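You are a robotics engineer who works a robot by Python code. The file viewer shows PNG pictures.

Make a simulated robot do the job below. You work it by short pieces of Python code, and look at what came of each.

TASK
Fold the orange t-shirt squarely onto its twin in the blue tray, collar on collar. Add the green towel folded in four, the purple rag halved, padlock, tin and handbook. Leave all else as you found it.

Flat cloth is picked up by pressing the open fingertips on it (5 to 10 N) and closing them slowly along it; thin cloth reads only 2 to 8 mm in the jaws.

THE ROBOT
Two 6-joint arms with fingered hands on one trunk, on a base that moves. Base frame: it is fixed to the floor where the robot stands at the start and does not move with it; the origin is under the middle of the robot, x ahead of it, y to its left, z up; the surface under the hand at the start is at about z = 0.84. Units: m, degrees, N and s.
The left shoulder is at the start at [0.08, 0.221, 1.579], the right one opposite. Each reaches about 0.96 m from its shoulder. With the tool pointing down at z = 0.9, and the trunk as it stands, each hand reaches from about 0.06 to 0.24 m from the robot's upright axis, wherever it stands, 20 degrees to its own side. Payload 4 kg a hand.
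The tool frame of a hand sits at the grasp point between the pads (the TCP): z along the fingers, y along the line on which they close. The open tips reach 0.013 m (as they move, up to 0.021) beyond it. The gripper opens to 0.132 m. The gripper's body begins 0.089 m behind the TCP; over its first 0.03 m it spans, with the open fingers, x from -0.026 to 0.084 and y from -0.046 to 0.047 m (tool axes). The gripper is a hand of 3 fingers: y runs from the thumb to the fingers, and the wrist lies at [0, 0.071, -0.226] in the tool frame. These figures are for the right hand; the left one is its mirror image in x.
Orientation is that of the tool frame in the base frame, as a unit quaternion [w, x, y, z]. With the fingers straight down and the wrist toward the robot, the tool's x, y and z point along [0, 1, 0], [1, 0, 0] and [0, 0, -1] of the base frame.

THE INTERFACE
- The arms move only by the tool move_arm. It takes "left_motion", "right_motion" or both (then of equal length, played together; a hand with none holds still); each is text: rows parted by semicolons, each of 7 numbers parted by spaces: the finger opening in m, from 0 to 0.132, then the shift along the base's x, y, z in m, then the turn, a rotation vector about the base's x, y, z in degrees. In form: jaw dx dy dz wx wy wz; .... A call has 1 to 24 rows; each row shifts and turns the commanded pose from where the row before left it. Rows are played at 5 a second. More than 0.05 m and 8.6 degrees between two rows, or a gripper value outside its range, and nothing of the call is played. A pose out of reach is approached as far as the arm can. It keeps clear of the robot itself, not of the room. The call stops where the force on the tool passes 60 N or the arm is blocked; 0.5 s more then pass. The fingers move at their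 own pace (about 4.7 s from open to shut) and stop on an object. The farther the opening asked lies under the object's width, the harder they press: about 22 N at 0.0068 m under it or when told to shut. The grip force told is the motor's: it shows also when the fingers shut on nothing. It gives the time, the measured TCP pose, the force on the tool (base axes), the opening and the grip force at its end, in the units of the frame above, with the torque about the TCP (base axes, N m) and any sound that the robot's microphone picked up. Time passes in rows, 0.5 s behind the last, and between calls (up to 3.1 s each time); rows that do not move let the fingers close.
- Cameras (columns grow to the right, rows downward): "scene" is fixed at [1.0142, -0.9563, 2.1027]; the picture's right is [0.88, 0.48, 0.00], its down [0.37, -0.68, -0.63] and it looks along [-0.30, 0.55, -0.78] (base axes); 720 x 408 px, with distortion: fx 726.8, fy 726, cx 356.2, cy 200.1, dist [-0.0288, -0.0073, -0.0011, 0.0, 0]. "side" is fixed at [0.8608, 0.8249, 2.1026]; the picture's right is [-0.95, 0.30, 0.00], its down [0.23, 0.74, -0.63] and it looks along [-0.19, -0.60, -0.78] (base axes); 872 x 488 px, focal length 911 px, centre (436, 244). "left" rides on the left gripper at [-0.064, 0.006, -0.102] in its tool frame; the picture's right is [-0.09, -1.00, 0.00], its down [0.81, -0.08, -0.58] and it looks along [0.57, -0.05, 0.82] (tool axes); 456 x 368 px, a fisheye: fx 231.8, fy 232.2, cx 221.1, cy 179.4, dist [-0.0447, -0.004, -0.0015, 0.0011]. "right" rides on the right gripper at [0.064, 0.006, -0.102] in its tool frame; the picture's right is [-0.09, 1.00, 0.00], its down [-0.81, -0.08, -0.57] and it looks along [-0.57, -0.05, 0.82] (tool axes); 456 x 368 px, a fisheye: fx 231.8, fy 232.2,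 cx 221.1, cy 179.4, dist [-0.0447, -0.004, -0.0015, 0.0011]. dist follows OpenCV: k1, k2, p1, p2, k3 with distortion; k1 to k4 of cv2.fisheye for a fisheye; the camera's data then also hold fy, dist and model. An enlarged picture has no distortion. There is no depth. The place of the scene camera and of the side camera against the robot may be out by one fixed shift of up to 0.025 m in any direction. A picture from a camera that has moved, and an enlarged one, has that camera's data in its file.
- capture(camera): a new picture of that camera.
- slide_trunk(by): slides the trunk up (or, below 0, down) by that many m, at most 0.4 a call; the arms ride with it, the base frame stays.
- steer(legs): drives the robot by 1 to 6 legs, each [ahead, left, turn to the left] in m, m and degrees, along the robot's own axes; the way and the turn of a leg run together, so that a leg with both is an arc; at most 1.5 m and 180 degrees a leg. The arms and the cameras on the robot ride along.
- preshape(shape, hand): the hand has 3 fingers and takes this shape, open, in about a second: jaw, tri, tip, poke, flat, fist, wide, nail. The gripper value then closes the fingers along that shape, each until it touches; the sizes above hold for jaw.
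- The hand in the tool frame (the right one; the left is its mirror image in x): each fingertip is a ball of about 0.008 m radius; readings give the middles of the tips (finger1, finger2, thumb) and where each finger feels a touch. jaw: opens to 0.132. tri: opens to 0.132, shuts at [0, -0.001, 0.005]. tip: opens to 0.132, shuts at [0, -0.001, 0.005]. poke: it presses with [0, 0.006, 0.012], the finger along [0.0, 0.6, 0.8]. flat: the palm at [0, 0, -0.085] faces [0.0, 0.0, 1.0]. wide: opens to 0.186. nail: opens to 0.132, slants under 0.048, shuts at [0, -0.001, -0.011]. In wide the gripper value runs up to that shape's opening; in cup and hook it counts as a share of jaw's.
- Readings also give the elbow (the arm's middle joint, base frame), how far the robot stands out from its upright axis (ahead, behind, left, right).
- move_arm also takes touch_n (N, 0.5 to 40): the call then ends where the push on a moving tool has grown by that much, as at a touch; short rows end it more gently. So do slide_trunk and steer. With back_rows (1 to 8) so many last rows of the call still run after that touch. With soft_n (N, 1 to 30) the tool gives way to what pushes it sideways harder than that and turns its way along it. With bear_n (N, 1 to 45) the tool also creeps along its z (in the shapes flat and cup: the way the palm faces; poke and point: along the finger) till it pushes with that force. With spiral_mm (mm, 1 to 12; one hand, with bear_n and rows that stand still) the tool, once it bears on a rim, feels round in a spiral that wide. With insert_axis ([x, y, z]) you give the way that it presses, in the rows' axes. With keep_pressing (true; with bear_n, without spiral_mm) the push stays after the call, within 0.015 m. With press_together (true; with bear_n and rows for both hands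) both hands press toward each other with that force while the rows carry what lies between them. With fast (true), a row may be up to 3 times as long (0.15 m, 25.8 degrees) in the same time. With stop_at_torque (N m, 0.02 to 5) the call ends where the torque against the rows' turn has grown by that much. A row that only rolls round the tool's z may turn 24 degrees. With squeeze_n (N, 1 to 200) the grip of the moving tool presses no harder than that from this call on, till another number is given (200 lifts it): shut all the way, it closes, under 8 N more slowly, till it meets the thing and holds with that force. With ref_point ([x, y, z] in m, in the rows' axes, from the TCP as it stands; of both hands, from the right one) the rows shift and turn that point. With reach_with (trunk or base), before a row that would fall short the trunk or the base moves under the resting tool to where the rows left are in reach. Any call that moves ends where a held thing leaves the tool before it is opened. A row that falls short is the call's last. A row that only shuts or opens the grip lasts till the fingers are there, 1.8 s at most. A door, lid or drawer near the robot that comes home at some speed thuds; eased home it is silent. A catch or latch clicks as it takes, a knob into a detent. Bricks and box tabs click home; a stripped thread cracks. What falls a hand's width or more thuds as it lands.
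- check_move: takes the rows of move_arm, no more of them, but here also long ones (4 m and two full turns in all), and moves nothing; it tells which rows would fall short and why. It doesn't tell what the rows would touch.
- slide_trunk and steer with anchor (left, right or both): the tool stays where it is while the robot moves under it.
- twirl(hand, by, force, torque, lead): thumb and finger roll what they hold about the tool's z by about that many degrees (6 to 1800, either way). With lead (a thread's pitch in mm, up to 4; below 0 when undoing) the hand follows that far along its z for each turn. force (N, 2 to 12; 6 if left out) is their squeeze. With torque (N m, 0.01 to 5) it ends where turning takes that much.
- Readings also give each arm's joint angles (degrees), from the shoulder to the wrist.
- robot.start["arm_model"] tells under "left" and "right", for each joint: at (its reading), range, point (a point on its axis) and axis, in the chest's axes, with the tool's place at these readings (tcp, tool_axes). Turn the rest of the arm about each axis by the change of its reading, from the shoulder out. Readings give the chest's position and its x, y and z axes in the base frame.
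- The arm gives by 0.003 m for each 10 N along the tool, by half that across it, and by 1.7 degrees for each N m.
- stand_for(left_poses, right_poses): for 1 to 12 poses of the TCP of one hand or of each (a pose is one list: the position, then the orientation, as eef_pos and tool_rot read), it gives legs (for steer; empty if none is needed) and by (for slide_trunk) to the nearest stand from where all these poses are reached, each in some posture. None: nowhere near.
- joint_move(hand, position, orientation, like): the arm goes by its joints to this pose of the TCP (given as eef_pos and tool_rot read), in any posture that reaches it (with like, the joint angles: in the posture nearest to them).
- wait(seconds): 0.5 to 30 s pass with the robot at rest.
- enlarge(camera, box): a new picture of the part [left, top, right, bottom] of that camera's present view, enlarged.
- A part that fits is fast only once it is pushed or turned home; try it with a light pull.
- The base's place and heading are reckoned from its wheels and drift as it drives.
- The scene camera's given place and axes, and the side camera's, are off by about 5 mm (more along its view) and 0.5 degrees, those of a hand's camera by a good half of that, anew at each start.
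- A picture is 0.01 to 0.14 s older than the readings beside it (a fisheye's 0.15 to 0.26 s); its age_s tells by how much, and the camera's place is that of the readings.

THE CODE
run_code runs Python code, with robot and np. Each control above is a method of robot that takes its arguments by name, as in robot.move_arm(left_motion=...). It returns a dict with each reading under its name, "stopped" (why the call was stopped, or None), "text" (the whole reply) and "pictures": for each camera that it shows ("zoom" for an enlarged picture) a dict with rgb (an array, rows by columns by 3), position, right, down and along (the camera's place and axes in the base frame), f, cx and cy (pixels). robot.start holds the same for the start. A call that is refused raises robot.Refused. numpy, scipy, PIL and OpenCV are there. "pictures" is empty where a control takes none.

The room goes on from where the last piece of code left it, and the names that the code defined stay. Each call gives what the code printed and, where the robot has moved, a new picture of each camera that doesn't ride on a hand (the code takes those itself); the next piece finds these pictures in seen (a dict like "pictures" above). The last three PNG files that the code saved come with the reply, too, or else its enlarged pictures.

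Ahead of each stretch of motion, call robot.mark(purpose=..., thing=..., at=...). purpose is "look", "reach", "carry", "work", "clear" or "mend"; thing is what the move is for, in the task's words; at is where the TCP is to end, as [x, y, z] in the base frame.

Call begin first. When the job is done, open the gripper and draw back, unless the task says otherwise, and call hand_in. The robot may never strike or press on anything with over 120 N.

Request:
begin()

```text
The code runs in /workdir/runs/start0.
t: 0.0
left_eef_pos: [0.6017, 0.2204, 0.9368]
left_tool_rot: [-0.001, 0.707, 0.707, -0.001]
left_contact_force: [0.0, 0.0, 0.0]
left_ft_torque: [0.0, 0.0, 0.0]
left_width: 0.1318
left_gripper_force: 0.1
left_shape: jaw
left_fingertips: [[-0.0124, 0.0743, 0.0051], [0.0119, 0.0731, 0.0048], [-0.001, -0.0755, 0.0047]]
left_joint angles: [0.0, 46.0, 0.0, 18.7, 0.0, -104.5, 0.0]
left_elbow: [0.376, 0.221, 1.346]
right_eef_pos: [0.5382, -0.4159, 0.938]
right_tool_rot: [-0.001, 0.707, 0.707, -0.001]
right_contact_force: [0.0, 0.0, 0.0]
right_ft_torque: [0.0, 0.0, 0.0]
right_width: 0.1318
right_gripper_force: 0.1
right_shape: jaw
right_fingertips: [[0.0117, 0.0743, 0.0057], [-0.0122, 0.0739, 0.0044], [-0.0001, -0.0754, 0.0046]]
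right_joint angles: [20.3, 33.4, 0.0, 42.4, -14.0, -113.3, -21.5]
right_elbow: [0.303, -0.303, 1.287]
trunk travel left (down, up): [-0.831, 0.009]
robot x, y, heading: [-0.0008, -0.0034, 0.0]
stands out: [0.73, 0.29, 0.29, 0.47]
chest position: [0.0055, -0.0008, 1.5788]
chest axes: [[1.0, 0.0, -0.0035], [0.0, 1.0, 0.0005], [0.0035, -0.0005, 1.0]]
at 0 s; pictures: scene, side
```

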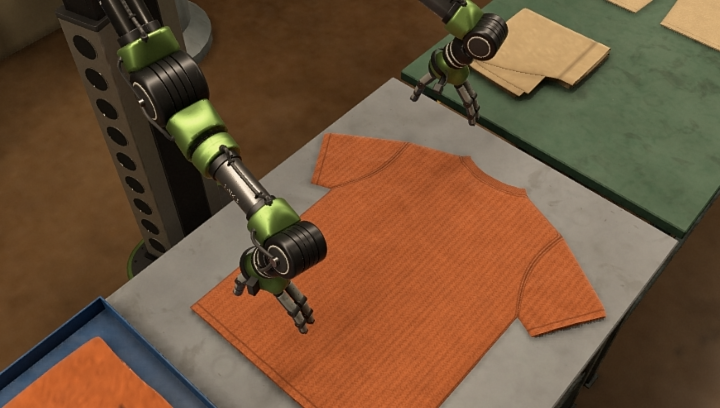

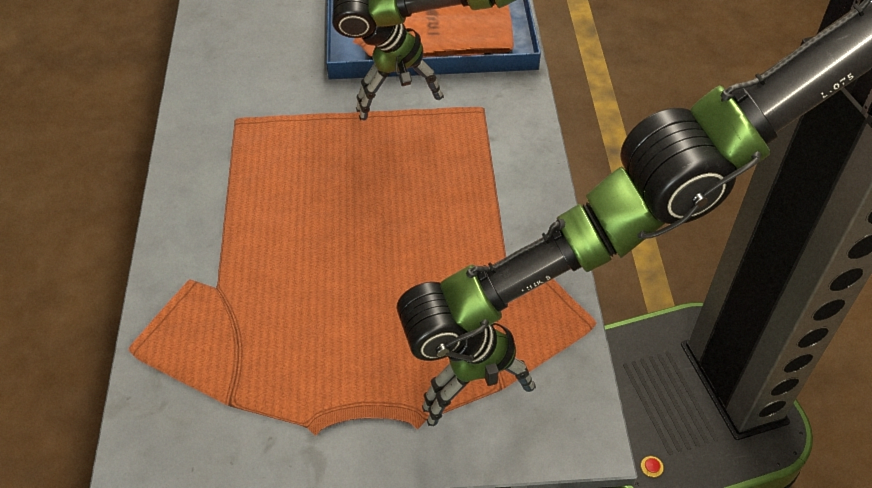

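```python
import numpy as np, cv2, json
from PIL import Image
print(robot.start.keys())
print(robot.start['arm_model'])
for c in ['left','right']:
    r=robot.capture(camera=c)
    p=r['pictures'][c]
    print({k:v for k,v in p.items() if k!='rgb'})
    Image.fromarray(p['rgb']).resize((912,736),Image.LANCZOS).save(f'{c}.png')
for c in ['scene','side']:
    print({k:v for k,v in robot.start['pictures'][c].items() if k!='rgb'})
print([m for m in dir(robot) if not m.startswith('_')])
```

```text
dict_keys(['stopped', 'text', 't', 'left_eef_pos', 'left_tool_rot', 'left_contact_force', 'left_ft_torque', 'left_width', 'left_gripper_force', 'left_shape', 'left_fingertips', 'left_joint angles', 'left_elbow', 'right_eef_pos', 'right_tool_rot', 'right_contact_force', 'right_ft_torque', 'right_width', 'right_gripper_force', 'right_shape', 'right_fingertips', 'right_joint angles', 'right_elbow', 'trunk travel left (down, up)', 'robot x, y, heading', 'stands out', 'chest position', 'chest axes', 'pictures', 'arm_model'])
{'left': {'at': [0.0, 45.97, 0.0, 18.66, -0.01, -104.49, 0.0], 'range': [[-107.0, 107.0], [-66.0, 124.0], [0.0, 0.0], [2.0, 147.0], [-164.0, 164.0], [-115.0, 115.0], [-172.0, 172.0]], 'point': [[0.0742, 0.2217, 0.1039], [0.0745, 0.2217, 0.0003], [0.1557, 0.2216, -0.0776], [0.3713, 0.2216, -0.2321], [0.4542, 0.2215, -0.313], [0.6647, 0.2215, -0.4119], [0.62, 0.2214, -0.4658]], 'axis': [[-0.0035, 0.0005, 1.0], [0.0, -1.0, 0.0005], [0.0, 0.0, 0.0], [0.0, -1.0, 0.0005], [-0.905, 0.0002, 0.4255], [-0.0001, -1.0, 0.0004], [0.6384, 0.0003, 0.7697]], 'slides': [False, False, False, False, False, False, False], 'tcp': [0.5953, 0.2214, -0.6379], 'tool_axes': [[0.0, 1.0, -0.0004], [1.0, 0.0, 0.0057], [0.0057, -0.0004, -1.0]]}, 'right': {'at': [20.33, 33.37, 0.0, 42.43, -14.03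, -113.27, -21.47], 'range': [[-107.0, 107.0], [-66.0, 124.0], [0.0, 0.0], [2.0, 147.0], [-164.0, 164.0], [-115.0, 115.0], [-172.0, 172.0]], 'point': [[0.0742, -0.2199, 0.1041], [0.0745, -0.22, 0.0005], [0.1329, -0.2415, -0.0932], [0.2987, -0.3028, -0.2909], [0.3897, -0.3365, -0.3543], [0.6013, -0.4148, -0.4105], [0.5566, -0.4148, -0.4644]], 'axis': [[0.0035, -0.0005, -1.0], [-0.3474, -0.9377, -0.0007], [0.0, 0.0, 0.0], [-0.3474, -0.9377, -0.0007], [0.9099, -0.3369, -0.242], [-0.2821, -0.9303, 0.2345], [-0.6389, -0.0002, -0.7693]], 'slides': [False, False, False, False, False, False, False], 'tcp': [0.5317, -0.4149, -0.6365], 'tool_axes': [[0.0005, 1.0, -0.0007], [1.0, -0.0005, 0.005], [0.005, -0.0007, -1.0]]}}
{'position': array([0.6078, 0.1566, 1.0379]), 'right': array([-0.9957, -0.093 ,  0.002 ]), 'down': array([-0.0748,  0.8144,  0.5754]), 'along': array([-0.0552,  0.5727, -0.8179]), 'f': 231.8, 'cx': 221.1, 'cy': 179.4, 'fy': 232.2, 'dist': array([-0.0447, -0.004 , -0.0015,  0.0011]), 'model': 'fisheye', 'age_s': 0.231}
{'position': array([ 0.5452, -0.3519,  1.0403]), 'right': array([ 0.9956, -0.0931, -0.0029]), 'down': array([-0.0745, -0.8145,  0.5753]), 'along': array([-0.0559, -0.5726, -0.818 ]), 'f': 231.8, 'cx': 221.1, 'cy': 179.4, 'fy': 232.2, 'dist': array([-0.0447, -0.004 , -0.0015,  0.0011]), 'model': 'fisheye', 'age_s': 0.237}
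{'position': array([ 1.0142, -0.9563,  2.1027]), 'right': array([0.8787, 0.4775, 0.    ]), 'down': array([ 0.3704, -0.6816, -0.631 ]), 'along': array([-0.3013,  0.5545, -0.7757]), 'f': 726.8, 'cx': 356.2, 'cy': 200.1, 'fy': 726.0, 'dist': array([-0.0288, -0.0073, -0.0011,  0.    ,  0.    ]), 'model': 'radial', 'age_s': 0.049}
{'position': array([0.8608, 0.8249, 2.1026]), 'right': array([-0.9548,  0.2971,  0.    ]), 'down': array([ 0.2315,  0.7439, -0.6269]), 'along': array([-0.1863, -0.5986, -0.7791]), 'f': 910.6, 'cx': 436.0, 'cy': 244.0, 'age_s': 0.022}
['Refused', 'start']
at 0 s; pictures: left.png, right.png
```

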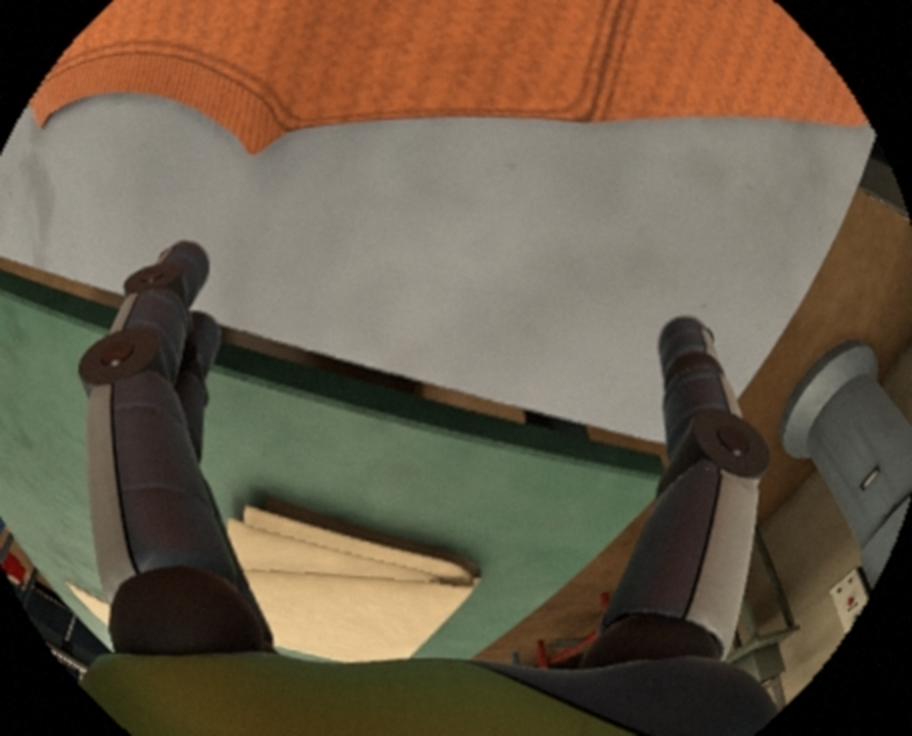

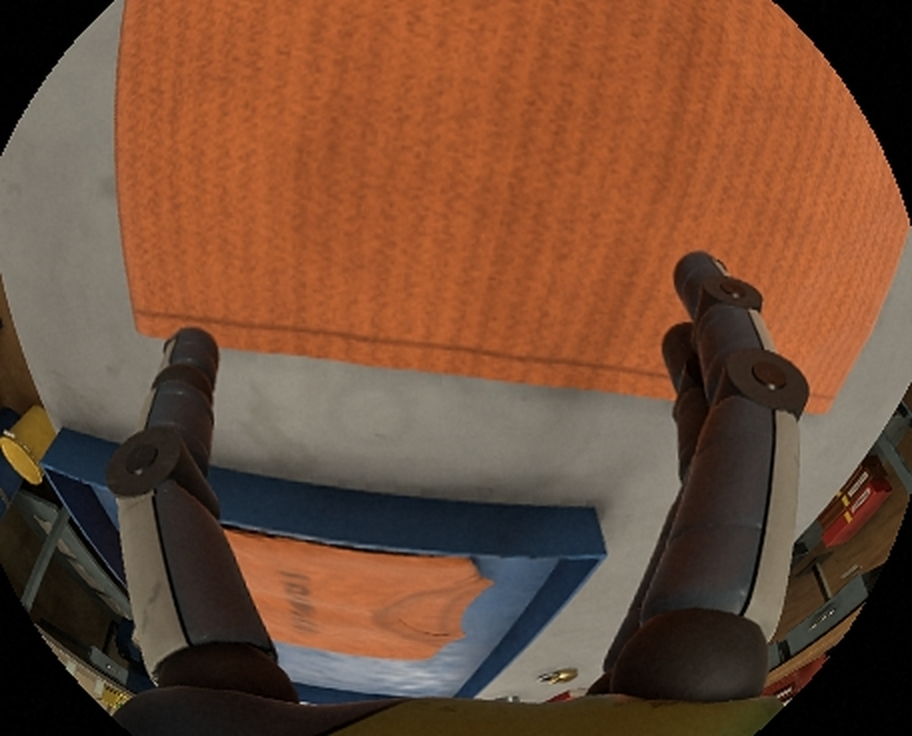

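```python
from scipy.spatial.transform import Rotation as Rot
def proj(p,P):
    P=np.asarray(P,float); d=P-np.asarray(p['position'])
    x=d@np.asarray(p['right']); y=d@np.asarray(p['down']); z=d@np.asarray(p['along'])
    f=p['f']; fy=p.get('fy',f); m=p.get('model'); k=p.get('dist')
    if m=='fisheye':
        r=np.hypot(x,y); th=np.arctan2(r,z)
        td=th*(1+k[0]*th**2+k[1]*th**4+k[2]*th**6+k[3]*th**8)
        s=np.where(r>1e-9,td/np.maximum(r,1e-9),0)
        u=f*x*s+p['cx']; v=fy*y*s+p['cy']
        bad=th>1.35
    else:
        a=x/z;b=y/z
        if k is not None:
            r2=a*a+b*b; rad=1+k[0]*r2+k[1]*r2**2+k[4]*r2**3
            a,b=a*rad+2*k[2]*a*b+k[3]*(r2+2*a*a), b*rad+k[2]*(r2+2*b*b)+2*k[3]*a*b
            bad=(z<=0)|(r2>1.5)
        else: bad=z<=0
        u=f*a+p['cx']; v=fy*b+p['cy']
    u=np.where(bad,-1e4,u); v=np.where(bad,-1e4,v)
    return np.stack([u,v],-1)
def ray(p,u,v):
    f=p['f']; fy=p.get('fy',f); m=p.get('model'); k=p.get('dist')
    a=(u-p['cx'])/f; b=(v-p['cy'])/fy
    if m=='fisheye':
        td=np.hypot(a,b); th=td
        for _ in range(30):
            th=td/(1+k[0]*th**2+k[1]*th**4+k[2]*th**6+k[3]*th**8)
        d=np.array([a/max(td,1e-9)*np.sin(th),b/max(td,1e-9)*np.sin(th),np.cos(th)])
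    else:
        if k is not None:
            K=np.array([[f,0,p['cx']],[0,fy,p['cy']],[0,0,1]])
            a,b=cv2.undistortPoints(np.array([[[u,v]]],float),K,np.asarray(k,float))[0,0]
        d=np.array([a,b,1.])
    w=d[0]*np.asarray(p['right'])+d[1]*np.asarray(p['down'])+d[2]*np.asarray(p['along'])
    return w/np.linalg.norm(w)
def unp(p,u,v,z=0.84):
    w=ray(p,u,v); o=np.asarray(p['position']); return o+w*(z-o[2])/w[2]
def tri(obs):
    A=np.zeros((3,3));b=np.zeros(3)
    for p,u,v in obs:
        w=ray(p,u,v);M=np.eye(3)-np.outer(w,w);A+=M;b+=M@np.asarray(p['position'])
    X=np.linalg.solve(A,b)
    res=[np.linalg.norm((np.eye(3)-np.outer(ray(p,u,v),ray(p,u,v)))@(X-np.asarray(p['position']))) for p,u,v in obs]
    return X,res
def ortho(p,xr,yr,z=0.84,res=0.001,name=None,grid=0.05,pts=None):
    # image: up=+x, left=+y
    xs=np.arange(xr[1],xr[0],-res); ys=np.arange(yr[1],yr[0],-res)
    X,Y=np.meshgrid(xs,ys,indexing='ij')
    uv=proj(p,np.stack([X,Y,np.full_like(X,z)],-1)).astype(np.float32)
    im=cv2.remap(np.ascontiguousarray(p['rgb']),uv[...,0],uv[...,1],cv2.INTER_CUBIC)
    raw=im.copy()
    if grid:
        ov=im.copy()
        for x in np.arange(np.ceil(xr[0]/grid)*grid,xr[1],grid):
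            r=int(round((xr[1]-x)/res)); cv2.line(ov,(0,r),(im.shape[1],r),(255,255,255),1)
        for y in np.arange(np.ceil(yr[0]/grid)*grid,yr[1],grid):
            c=int(round((yr[1]-y)/res)); cv2.line(ov,(c,0),(c,im.shape[0]),(255,255,255),1)
        im=cv2.addWeighted(ov,0.25,im,0.75,0)
        for x in np.arange(np.ceil(xr[0]/grid)*grid,xr[1],grid):
            r=int(round((xr[1]-x)/res)); cv2.putText(im,f'{x:.2f}',(2,r-2),0,0.4,(255,255,0),1)
        for y in np.arange(np.ceil(yr[0]/grid)*grid,yr[1],grid):
            c=int(round((yr[1]-y)/res)); cv2.putText(im,f'{y:.2f}',(c+1,12),0,0.35,(0,255,255),1)
    if pts is not None:
        for q in pts: cv2.circle(im,(int(round((yr[1]-q[1])/res)),int(round((xr[1]-q[0])/res))),3,(0,255,0),1)
    if name: Image.fromarray(im).save(name)
    return raw
S0=robot.start['pictures']
ortho(S0['scene'],(0.2,1.2),(-0.9,0.5),res=0.00125,name='o1.png');
ortho(S0['side'],(0.2,1.2),(-0.9,0.5),res=0.00125,name='o2.png');
R0=robot.capture(camera='right')['pictures']['right']
L0=robot.capture(camera='left')['pictures']['left']
ortho(R0,(0.2,1.2),(-1.6,-0.2),res=0.00125,name='o3.png');
```

```text
at 0 s; pictures: o1.png, o2.png, o3.png
```

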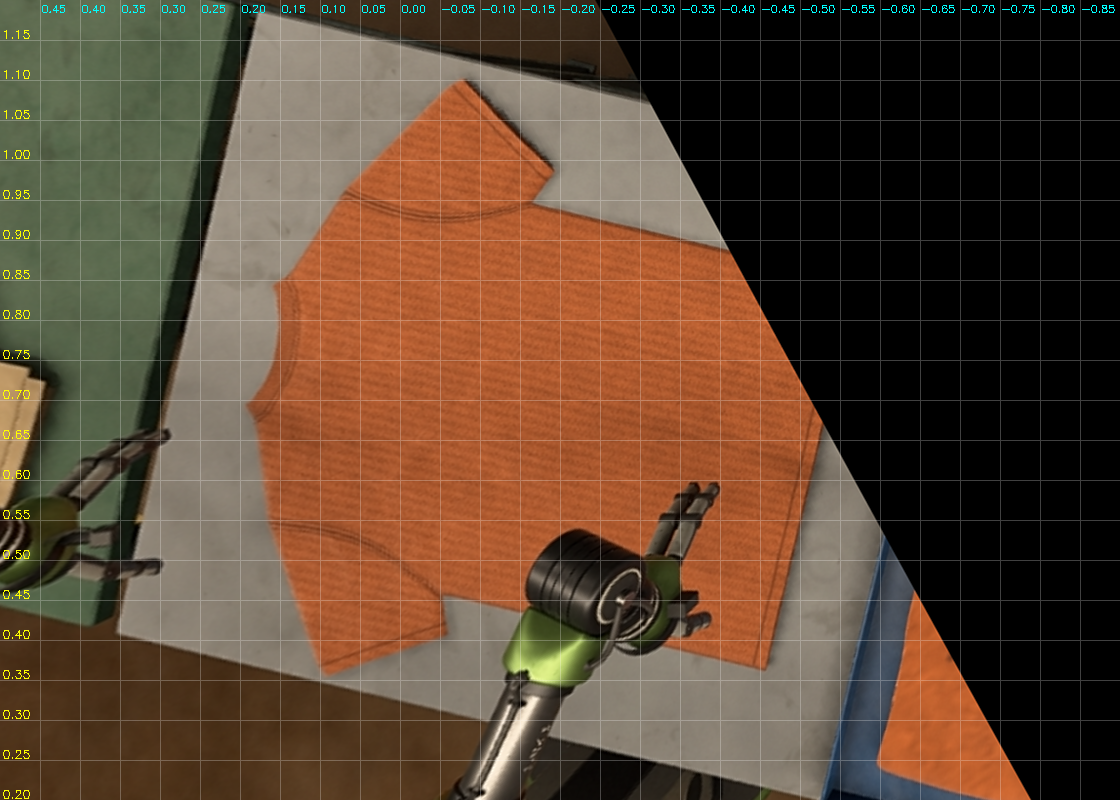

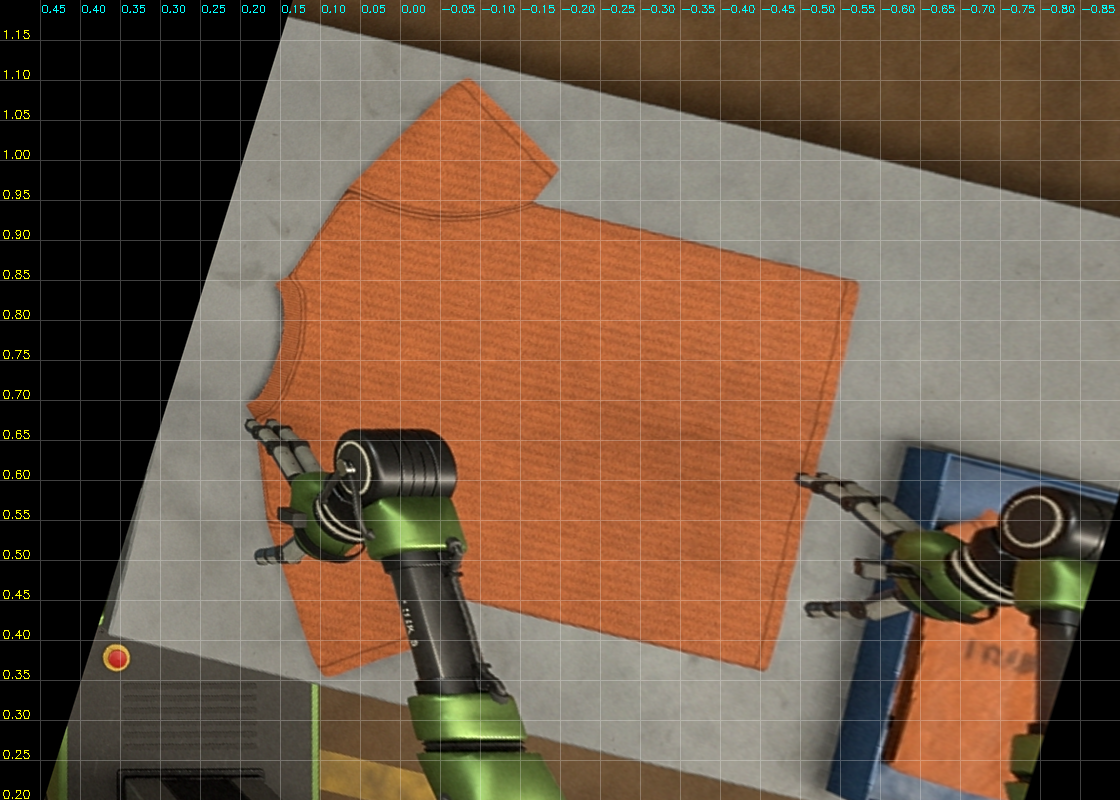

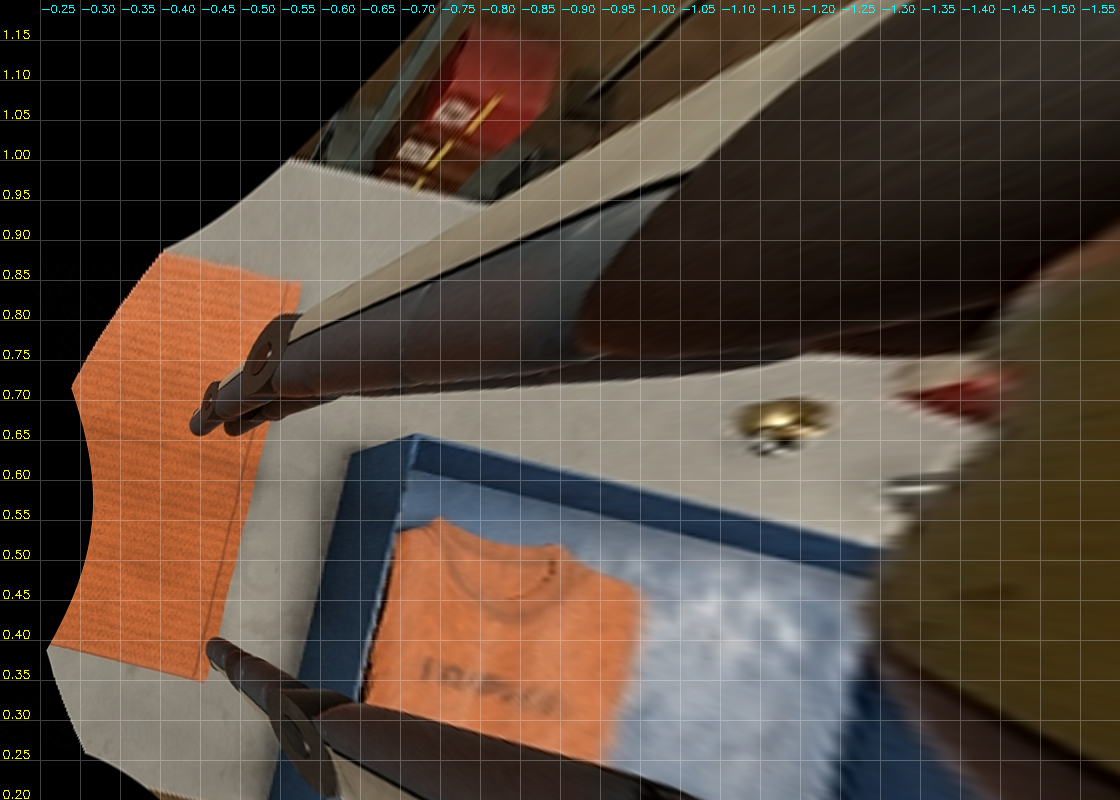

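```python
def enl(cam,box,name=None):
    r=robot.enlarge(camera=cam,box=list(box)); p=r['pictures']['zoom']
    if name: Image.fromarray(p['rgb']).save(name)
    return p
z1=enl('right',(100,220,340,368),'z1.png'); print(z1['rgb'].shape,{k:v for k,v in z1.items() if k!='rgb'})
z2=enl('side',(310,0,560,100),'z2.png')
z3=enl('scene',(420,0,720,170),'z3.png')
```

```text
(456, 456, 3) {'position': array([ 0.5452, -0.3519,  1.0403]), 'right': array([ 0.9956, -0.0931, -0.0029]), 'down': array([-0.0745, -0.8145,  0.5753]), 'along': array([-0.0559, -0.5726, -0.818 ]), 'f': 263.7, 'cx': 230.8, 'cy': 25.0, 'age_s': 0.237}
at 0 s; pictures: z1.png, z2.png, z3.png
```

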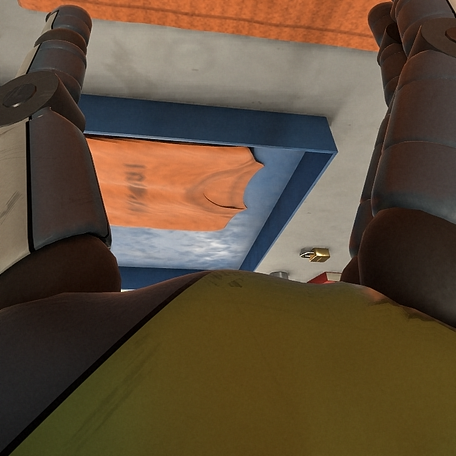

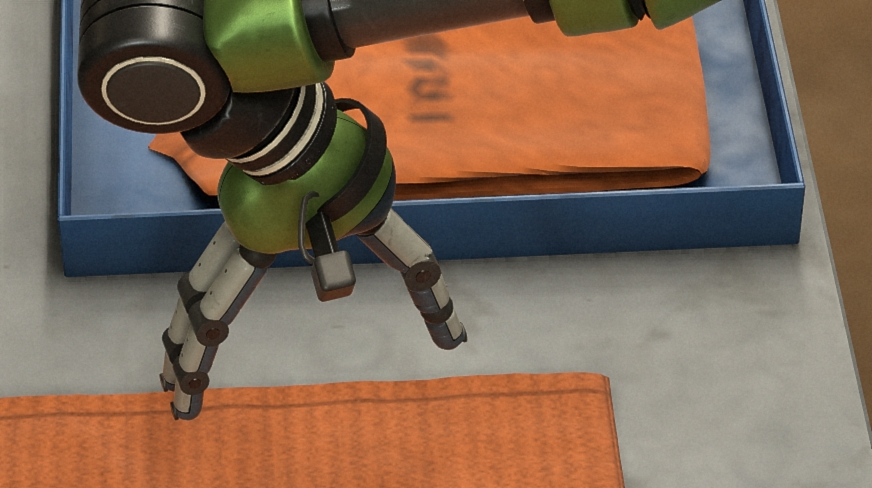

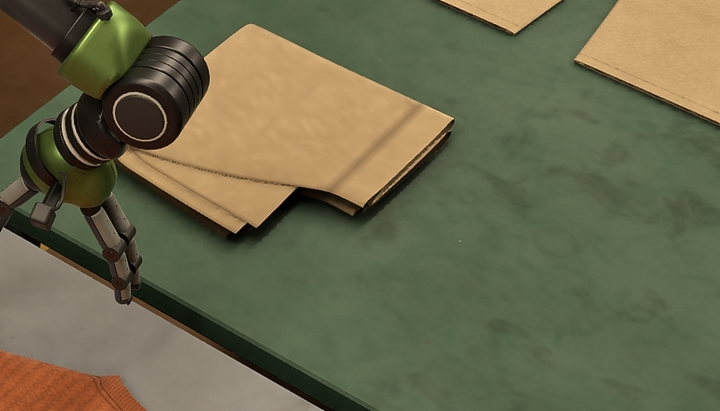

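```python
za=enl('right',(100,240,270,360)); 
zb=enl('right',(240,310,320,368));
zc=enl('right',(0,180,80,300));
Image.fromarray(za['rgb']).resize((912,912),Image.LANCZOS).save('z1.png')
Image.fromarray(zb['rgb']).resize((912,912),Image.LANCZOS).save('z2.png')
print(za['rgb'].shape,zb['rgb'].shape)
ortho(za,(0.1,0.8),(-1.4,-0.5),z=0.86,res=0.001,name='o3.png');
```

```text
(456, 456, 3) (456, 456, 3)
at 0 s; pictures: z1.png, z2.png, o3.png
```

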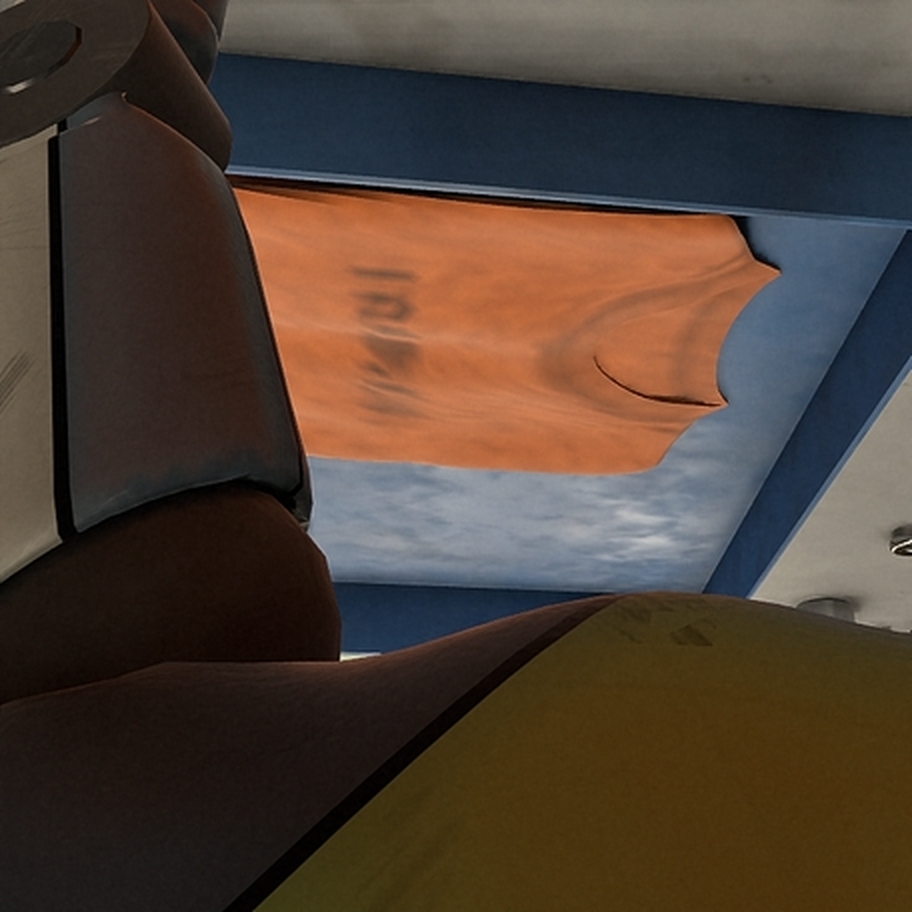

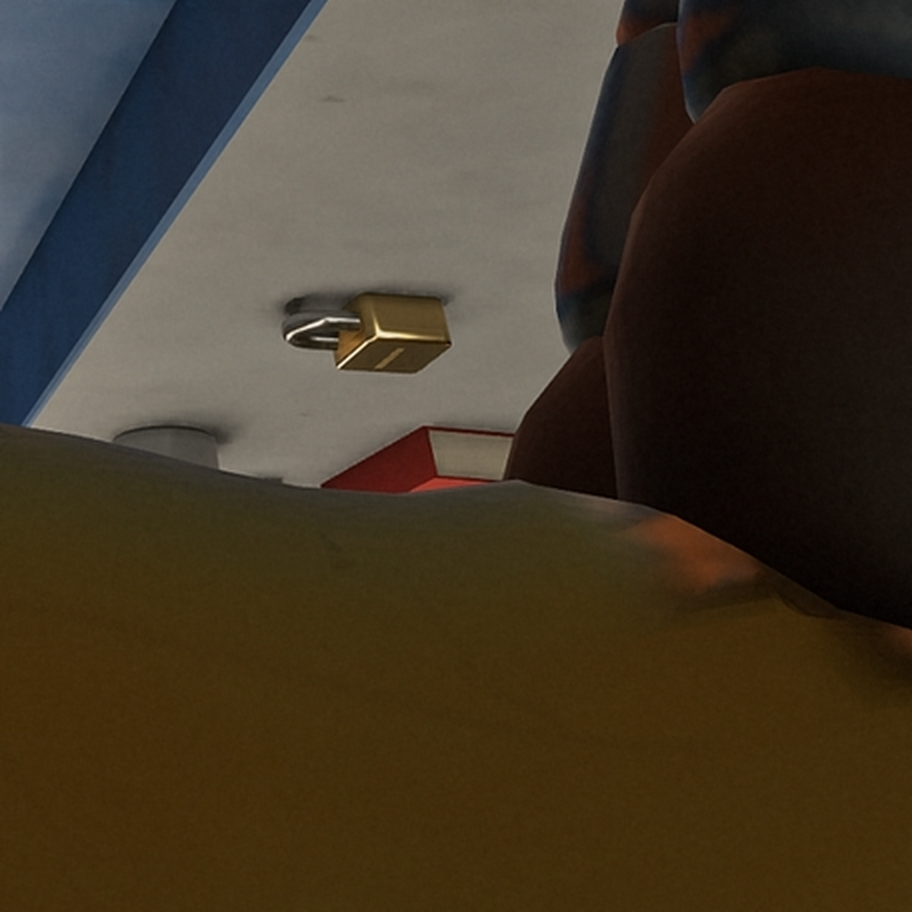

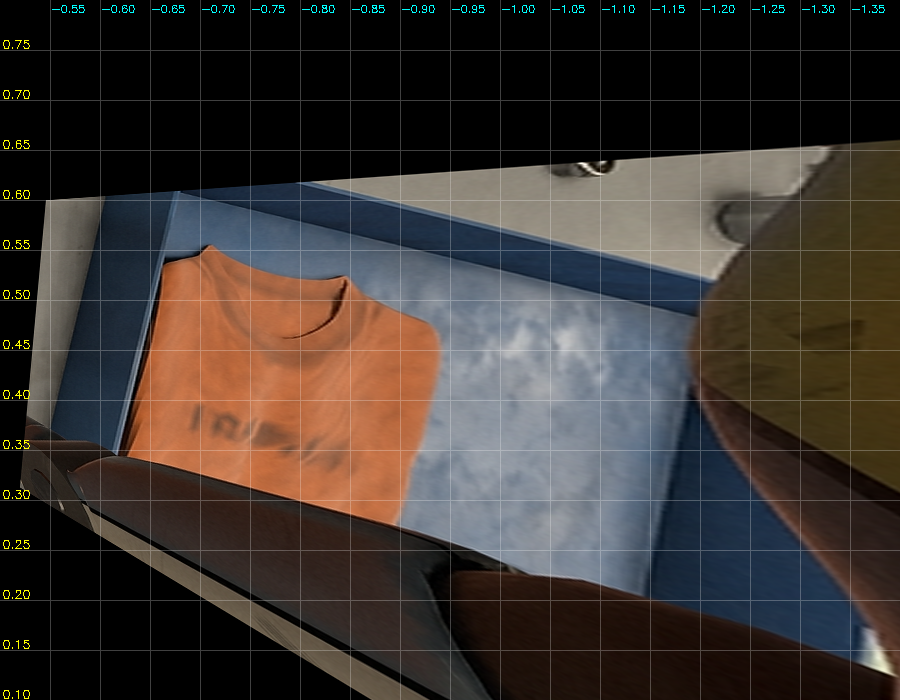

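```python
def mosaic(cam,boxes):
    return [enl(cam,b) for b in boxes]
def sheet(ims,name,cols=3,size=None):
    h=max(i.shape[0] for i in ims); w=max(i.shape[1] for i in ims)
    rows=(len(ims)+cols-1)//cols
    S=np.zeros((rows*h,cols*w,3),np.uint8)
    for k,i in enumerate(ims): S[(k//cols)*h:(k//cols)*h+i.shape[0],(k%cols)*w:(k%cols)*w+i.shape[1]]=i
    Image.fromarray(S).save(name)
def orange(im):
    h=cv2.cvtColor(im,cv2.COLOR_RGB2HSV)
    return ((h[...,0]>4)&(h[...,0]<16)&(h[...,1]>140)&(h[...,2]>110))
def poly(p,xr,yr,z=0.843,eps=4,res=0.001):
    im=ortho(p,xr,yr,z=z,res=res,grid=None)
    m=orange(im).astype(np.uint8); m=cv2.morphologyEx(m,cv2.MORPH_CLOSE,np.ones((7,7),np.uint8))
    cs,_=cv2.findContours(m,cv2.RETR_EXTERNAL,cv2.CHAIN_APPROX_NONE)
    c=max(cs,key=cv2.contourArea); a=cv2.approxPolyDP(c,eps,True)[:,0]
    return np.round(np.stack([xr[1]-a[:,1]*res,yr[1]-a[:,0]*res],1),3)
for c,p in [('scene',S0['scene']),('side',S0['side']),('R',R0),('L',L0)]:
    print(c,poly(p,(0.3,1.2),(-0.6,0.3)).tolist())
ortho(L0,(0.2,1.2),(-0.1,1.3),res=0.00125,name='o3.png');
a=enl('left',(0,230,90,368)); b=enl('left',(330,150,456,350)); c=enl('right',(0,180,90,368)); d=enl('right',(370,170,456,368))
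sheet([x['rgb'] for x in (a,b,c,d)],'s.png',cols=2)
```

```text
scene [[1.096, -0.072], [0.966, 0.062], [0.863, 0.13], [0.843, 0.154], [0.808, 0.147], [0.754, 0.153], [0.724, 0.165], [0.693, 0.187], [0.67, 0.175], [0.547, 0.159], [0.369, 0.097], [0.36, 0.085], [0.409, -0.058], [0.458, -0.056], [0.438, -0.156], [0.445, -0.164], [0.468, -0.157], [0.498, -0.168], [0.525, -0.19], [0.538, -0.21], [0.541, -0.229], [0.506, -0.306], [0.557, -0.325], [0.599, -0.363], [0.599, -0.373], [0.588, -0.377], [0.599, -0.397], [0.586, -0.401], [0.556, -0.38], [0.491, -0.351], [0.465, -0.354], [0.462, -0.374], [0.448, -0.374], [0.434, -0.364], [0.437, -0.386], [0.424, -0.39], [0.405, -0.361], [0.403, -0.336], [0.396, -0.332], [0.366, -0.457], [0.677, -0.527], [0.887, -0.412], [0.945, -0.169], [0.952, -0.168], [0.987, -0.193], [1.1, -0.082]]
side [[1.099, -0.076], [1.086, -0.056], [0.967, 0.064], [0.863, 0.133], [0.846, 0.156], [0.831, 0.148], [0.77, 0.149], [0.719, 0.168], [0.694, 0.192], [0.672, 0.175], [0.678, 0.159], [0.669, 0.139], [0.647, 0.115], [0.611, 0.093], [0.613, 0.085], [0.652, 0.08], [0.664, 0.066], [0.665, -0.033], [0.658, -0.046], [0.621, -0.068], [0.577, -0.061], [0.521, -0.082], [0.492, -0.072], [0.474, -0.072], [0.453, -0.081], [0.365, -0.45], [0.411, -0.468], [0.588, -0.51], [0.597, -0.491], [0.611, -0.493], [0.61, -0.514], [0.845, -0.567], [0.944, -0.167], [0.953, -0.165], [0.991, -0.192], [1.099, -0.087]]
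R [[0.876, -0.404], [0.873, -0.396], [0.817, -0.352], [0.713, -0.29], [0.626, -0.313], [0.549, -0.316], [0.468, -0.297], [0.398, -0.264], [0.352, -0.451], [0.373, -0.46], [0.396, -0.455], [0.41, -0.47], [0.672, -0.532], [0.654, -0.496], [0.657, -0.48], [0.67, -0.477], [0.654, -0.453], [0.654, -0.443], [0.672, -0.435], [0.715, -0.458], [0.75, -0.506], [0.799, -0.539], [0.81, -0.564], [0.837, -0.569]]
L [[0.844, 0.134], [0.835, 0.151], [0.785, 0.145], [0.742, 0.154], [0.716, 0.166], [0.687, 0.19], [0.672, 0.179], [0.538, 0.163], [0.379, 0.109], [0.363, 0.097], [0.454, 0.065], [0.52, 0.098], [0.588, 0.118], [0.675, 0.12], [0.775, 0.095]]
at 0 s; pictures: o3.png, s.png
```

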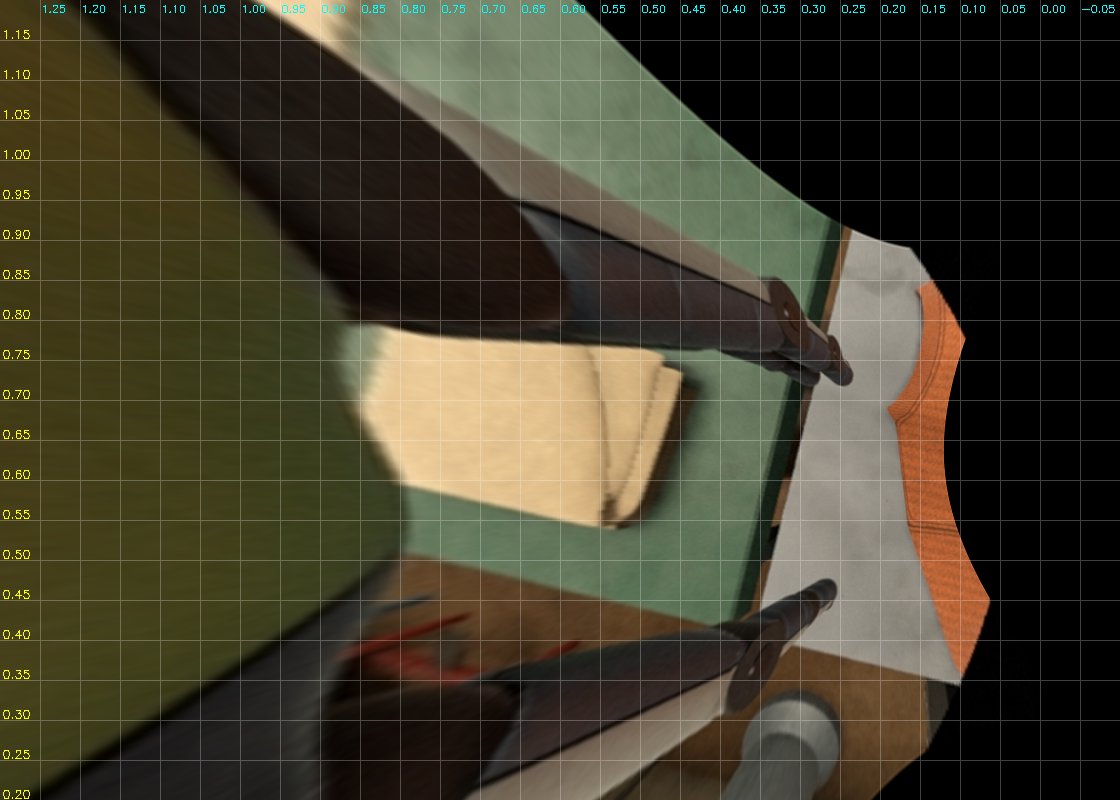

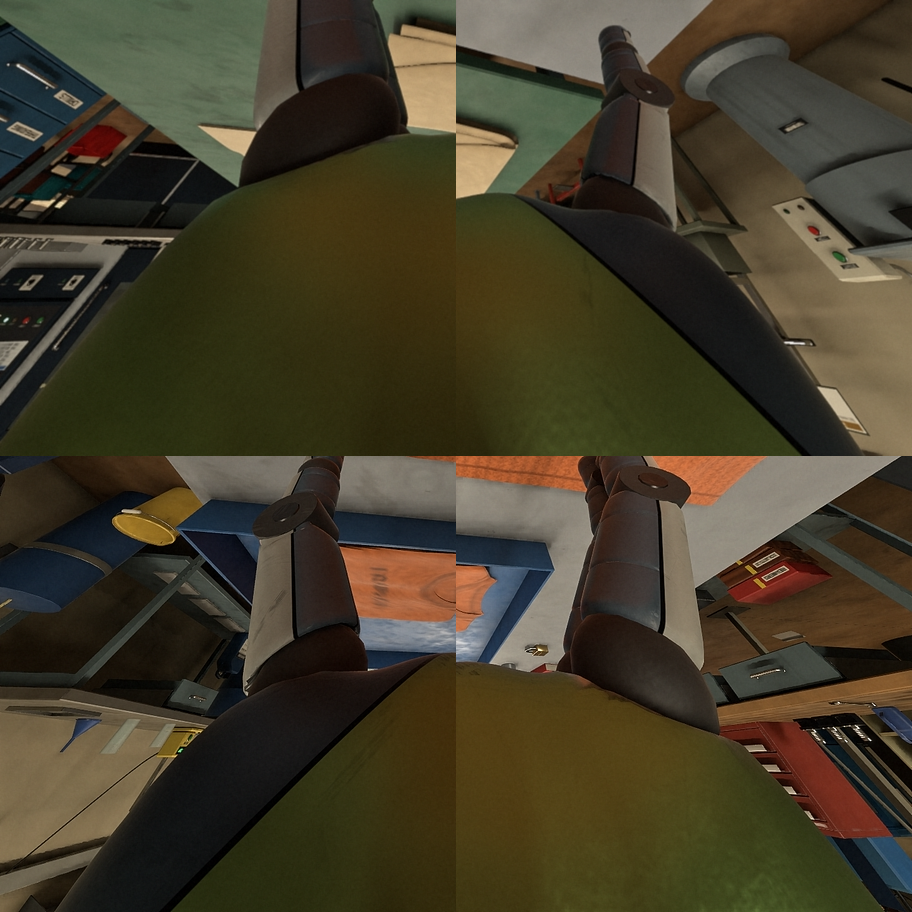

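```python
a=enl('side',(560,240,872,488),'z1.png'); b=enl('scene',(30,0,330,320),'z2.png'); c=enl('scene',(500,200,720,408),'z3.png')
for p in (a,b,c): print(p['rgb'].shape,p['f'],p['cx'],p['cy'])
for z in (0.2,0.25,0.3,0.35):
    print(z,[np.round(unp(S0['side'],u,v,z),3).tolist() for u,v in [(652,466),(683,343),(737,439),(788,430),(700,305),(607,326),(812,440)]])
```

```text
(488, 872, 3) 1791.9 14.1 7.9
(411, 720, 3) 926.1 473.2 257.0
(411, 720, 3) 1418.1 -4.9 0.1
0.2 [[0.133, 0.117, 0.2], [-0.083, -0.157, 0.2], [-0.081, 0.114, 0.2], [-0.205, 0.129, 0.2], [-0.176, -0.247, 0.2], [0.076, -0.259, 0.2], [-0.244, 0.168, 0.2]]
0.25 [[0.152, 0.136, 0.25], [-0.058, -0.131, 0.25], [-0.057, 0.133, 0.25], [-0.177, 0.147, 0.25], [-0.149, -0.219, 0.25], [0.096, -0.23, 0.25], [-0.215, 0.185, 0.25]]
0.3 [[0.172, 0.154, 0.3], [-0.033, -0.105, 0.3], [-0.032, 0.152, 0.3], [-0.149, 0.166, 0.3], [-0.122, -0.191, 0.3], [0.117, -0.202, 0.3], [-0.186, 0.202, 0.3]]
0.35 [[0.191, 0.173, 0.35], [-0.008, -0.079, 0.35], [-0.007, 0.17, 0.35], [-0.121, 0.184, 0.35], [-0.095, -0.163, 0.35], [0.138, -0.173, 0.35], [-0.157, 0.219, 0.35]]
at 0 s; pictures: z1.png, z2.png, z3.png
```

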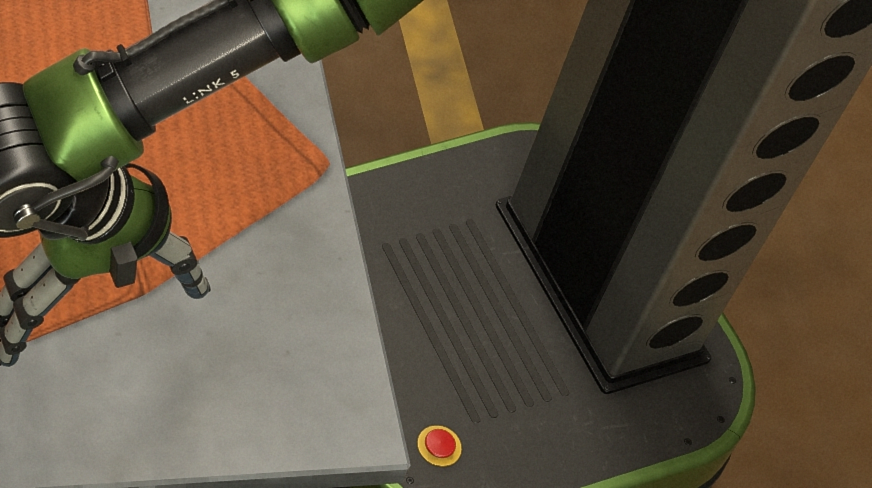

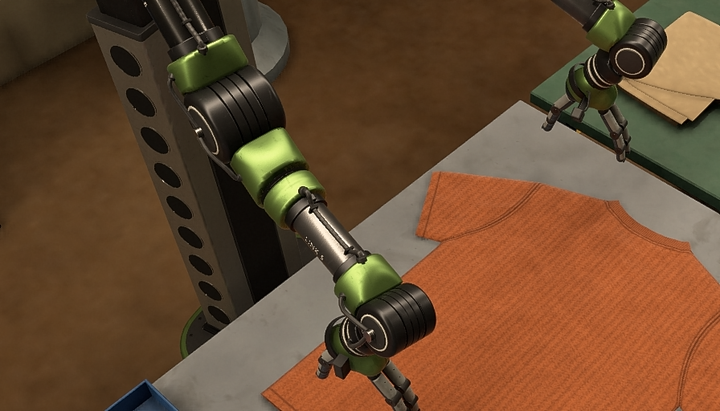

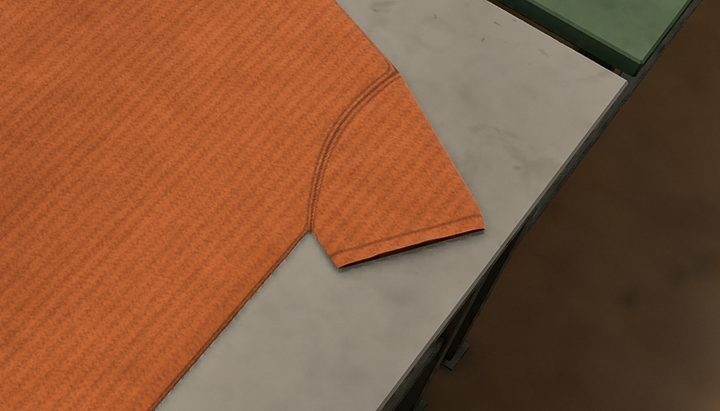

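```python
from scipy.optimize import least_squares
AM=robot.start['arm_model']
IDX=[0,1,3,4,5,6]
def rodr(a,t):
    K=np.array([[0,-a[2],a[1]],[a[2],0,-a[0]],[-a[1],a[0],0]]); return np.eye(3)+np.sin(t)*K+(1-np.cos(t))*K@K
_M={}
for h in AM:
    m=AM[h]; ax=np.array(m['axis'],float); n=np.linalg.norm(ax,axis=1); n[n==0]=1
    _M[h]=dict(at=np.array(m['at']),ax=ax/n[:,None],pt=np.array(m['point']),tcp=np.array(m['tcp']),R=Rot.from_matrix(np.array(m['tool_axes']).T).as_matrix(),rng=np.array(m['range']))
def fk(h,q,full=False):
    m=_M[h]; R=np.eye(3); t=np.zeros(3); P=[];A=[]
    for i in IDX:
        P.append(R@m['pt'][i]+t); A.append(R@m['ax'][i])
        Ri=rodr(m['ax'][i],np.radians(q[i]-m['at'][i])); ti=m['pt'][i]-Ri@m['pt'][i]
        t=R@ti+t; R=R@Ri
    p=R@m['tcp']+t; Rt=R@m['R']
    return (p,Rt,np.array(P),np.array(A)) if full else (p,Rt)
def ik(h,p,R,q0,it=60):
    m=_M[h]; q=np.array(q0,float).copy(); lo=m['rng'][:,0]+1; hi=m['rng'][:,1]-1; lo[2]=hi[2]=0
    for _ in range(it):
        pp,RR,P,A=fk(h,q,True)
        e=np.r_[p-pp,0.3*Rot.from_matrix(R@RR.T).as_rotvec()]
        if np.linalg.norm(e)<1e-4: break
        J=np.vstack([np.cross(A,pp-P).T,0.3*A.T])
        dq=np.linalg.solve(J.T@J+1e-4*np.eye(6),J.T@e); s=np.abs(dq).max()
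        if s>0.3: dq*=0.3/s
        q[IDX]+=np.degrees(dq); q=np.clip(q,lo,hi)
    return q,np.linalg.norm(e)
def margin(h,q):
    r=_M[h]['rng'][IDX]; qq=np.array(q)[IDX]; return min((qq-r[:,0]).min(),(r[:,1]-qq).min())
R_DOWN=np.array([[0,1,0],[1,0,0],[0,0,-1.]]).T
def Rz(d): return Rot.from_euler('z',d,degrees=True).as_matrix()
def Ry(d): return Rot.from_euler('y',d,degrees=True).as_matrix()
def Rx(d): return Rot.from_euler('x',d,degrees=True).as_matrix()
def q2R(q): return Rot.from_quat([q[1],q[2],q[3],q[0]]).as_matrix()
def R2q(R): q=Rot.from_matrix(R).as_quat(); return [q[3],q[0],q[1],q[2]]
def ikbest(h,p,R):
    best=None
    for q0 in ([0,40,0,50,0,-80,0],[0,40,0,50,40,-70,70],[0,40,0,50,-40,-70,-70],[0,40,0,50,40,-70,-70],[0,40,0,50,-40,-70,70],[0,40,0,50,0,-40,150],[0,40,0,50,0,-40,-150]):
        q,e=ik(h,p,R,q0)
        if e<1e-3 and q[5]<0 and (best is None or margin(h,q)>margin(h,best)): best=q
        if best is not None: break
    return best
for cz in (1.58,1.45,1.35,1.25):
  print('chest z',cz)
  for yaw in (0,-45,-90,-135,45,90,135):
    s=''
    for x in np.arange(0.15,0.96,0.05):
        q=ikbest('right',np.array([x,-0.28,0.85-cz]),Rz(yaw)@R_DOWN)
        s+='  . ' if q is None else f'{margin("right",q):3.0f} '
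    print(f'{yaw:5d}',s)
print('     ',' '.join(f'{x*100:3.0f}' for x in np.arange(0.15,0.96,0.05)))
```

```text
chest z 1.58
    0   9   5   3   1   1   3   6  14   .   .   .   .   .   .   .   .   . 
  -45   6   4   4   4   5   6  10  16   .   .   .   .   .   .   .   .   . 
  -90  11  15  17  20  22  24  26  30  34   .   .   .   .   .   .   .   . 
 -135  25  34  38  44  50  52  54  56  54  36   .   .   .   .   .   .   . 
   45  20  17  14  13  12  13  15  19   .   .   .   .   .   .   .   .   . 
   90  26  33  38  37  36  36  36  38  42   .   .   .   .   .   .   .   . 
  135  20  26  33  39  46  53  53  54  56  42   .   .   .   .   .   .   . 
chest z 1.45
    0   .   .   .   .   .   .   .   .   .   .   .   .   .   .   .   .   . 
  -45   .   .   .   .   .   .   .   .   .   2   .   .   .   .   .   .   . 
  -90   .   .   .   2   4   6   8  11  14  19  26   .   .   .   .   .   . 
 -135   9  21  24  28  32  35  36  38  40  43  48  41   .   .   .   .   . 
   45   4   .   .   .   .   .   .   .   .   6   .   .   .   .   .   .   . 
   90  18  21  23  21  19  19  19  20  22  25  31   .   .   .   .   .   . 
  135  10  18  21  25  29  35  39  40  40  42  44  46   .   .   .   .   . 
chest z 1.35
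    0   .   .   .   .   .   .   .   .   .   .   .   .   .   .   .   .   . 
  -45   .   .   .   .   .   .   .   .   .   .   .   .   .   .   .   .   . 
  -90   .   .   .   .   .   .   .   .   2   6  11  18   .   .   .   .   . 
 -135   .   5   8  12  17  21  22  24  27  30  34  39  43   .   .   .   . 
   45   .   .   .   .   .   .   .   .   .   .   .   .   .   .   .   .   . 
   90   1   4   8   7   6   6   6   8  10  13  17  23   .   .   .   .   . 
  135   .   1   4   8  14  20  27  32  33  34  36  38  42   .   .   .   . 
chest z 1.25
    0   .   .   .   .   .   .   .   .   .   .   .   .   .   .   .   .   . 
  -45   .   .   .   .   .   .   .   .   .   .   .   .   .   .   .   .   . 
  -90   .   .   .   .   .   .   .   .   .   .   .   6  16   .   .   .   . 
 -135   .   .   .   .   4   6   8  11  14  17  21  27  33  33   .   .   . 
   45   .   .   .   .   .   .   .   .   .   .   .   .   .   .   .   .   . 
   90   .   .   .   .   .   .   .   .   .   2   6  11  19   .   .   .   . 
  135   .   .   .   .   1   8  16  17  19  22  26  31  35  39   .   .   . 
       15  20  25  30  35  40  45  50  55  60  65  70  75  80  85  90  95
at 0 s; pictures: none, as the robot has not moved
```

```python
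TH=-13.45
U=Rz(TH)@np.array([1,0,0.]); V=Rz(TH)@np.array([0,1,0.])
def T(P): P=np.asarray(P,float); return np.stack([P@U,P@V,P[...,2]],-1)
def W(u,v,z): return u*U+v*V+np.array([0,0,z])
SH=np.array([-0.009,-0.001,0.0])
def fix(p):
    q=dict(p); q['position']=np.asarray(p['position'])+SH; return q
def Tcam(p):
    q=dict(p)
    for k in ('position','right','down','along'): q[k]=T(np.asarray(p[k],float))
    return q
def ot(p,ur,vr,**k): return ortho(Tcam(p),ur,vr,**k)
zs=enl('scene',(0,280,230,408),'z1.png')
ot(fix(zs),(0.25,0.8),(-0.9,-0.35),z=0.865,res=0.0007,name='o1.png');
ot(fix(z2),(0.25,0.8),(-0.9,-0.35),z=0.865,res=0.0007,name='o2.png');
X,r=tri([(fix(z2),149,148),(za,779/2,270/2)]); print('collar tip',T(X),r)
X,r=tri([(fix(z2),59,217),(z1,336,153)]); print('tray corner top',T(X),r)
X,r=tri([(fix(z2),64,276),(z1,326,118)]); print('tray corner bot',T(X),r)
```

```text
collar tip [ 0.70941209 -0.57194374  0.85226425] [np.float64(0.0017151166342691312), np.float64(0.0017151166342689373)]
tray corner top [ 0.76109103 -0.46798966  0.88803204] [np.float64(0.0017211466539109432), np.float64(0.0017211466539107155)]
tray corner bot [ 0.76241182 -0.46670205  0.84504517] [np.float64(0.0022552324351292137), np.float64(0.0022552324351288165)]
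at 0 s; pictures: z1.png, o1.png, o2.png
```

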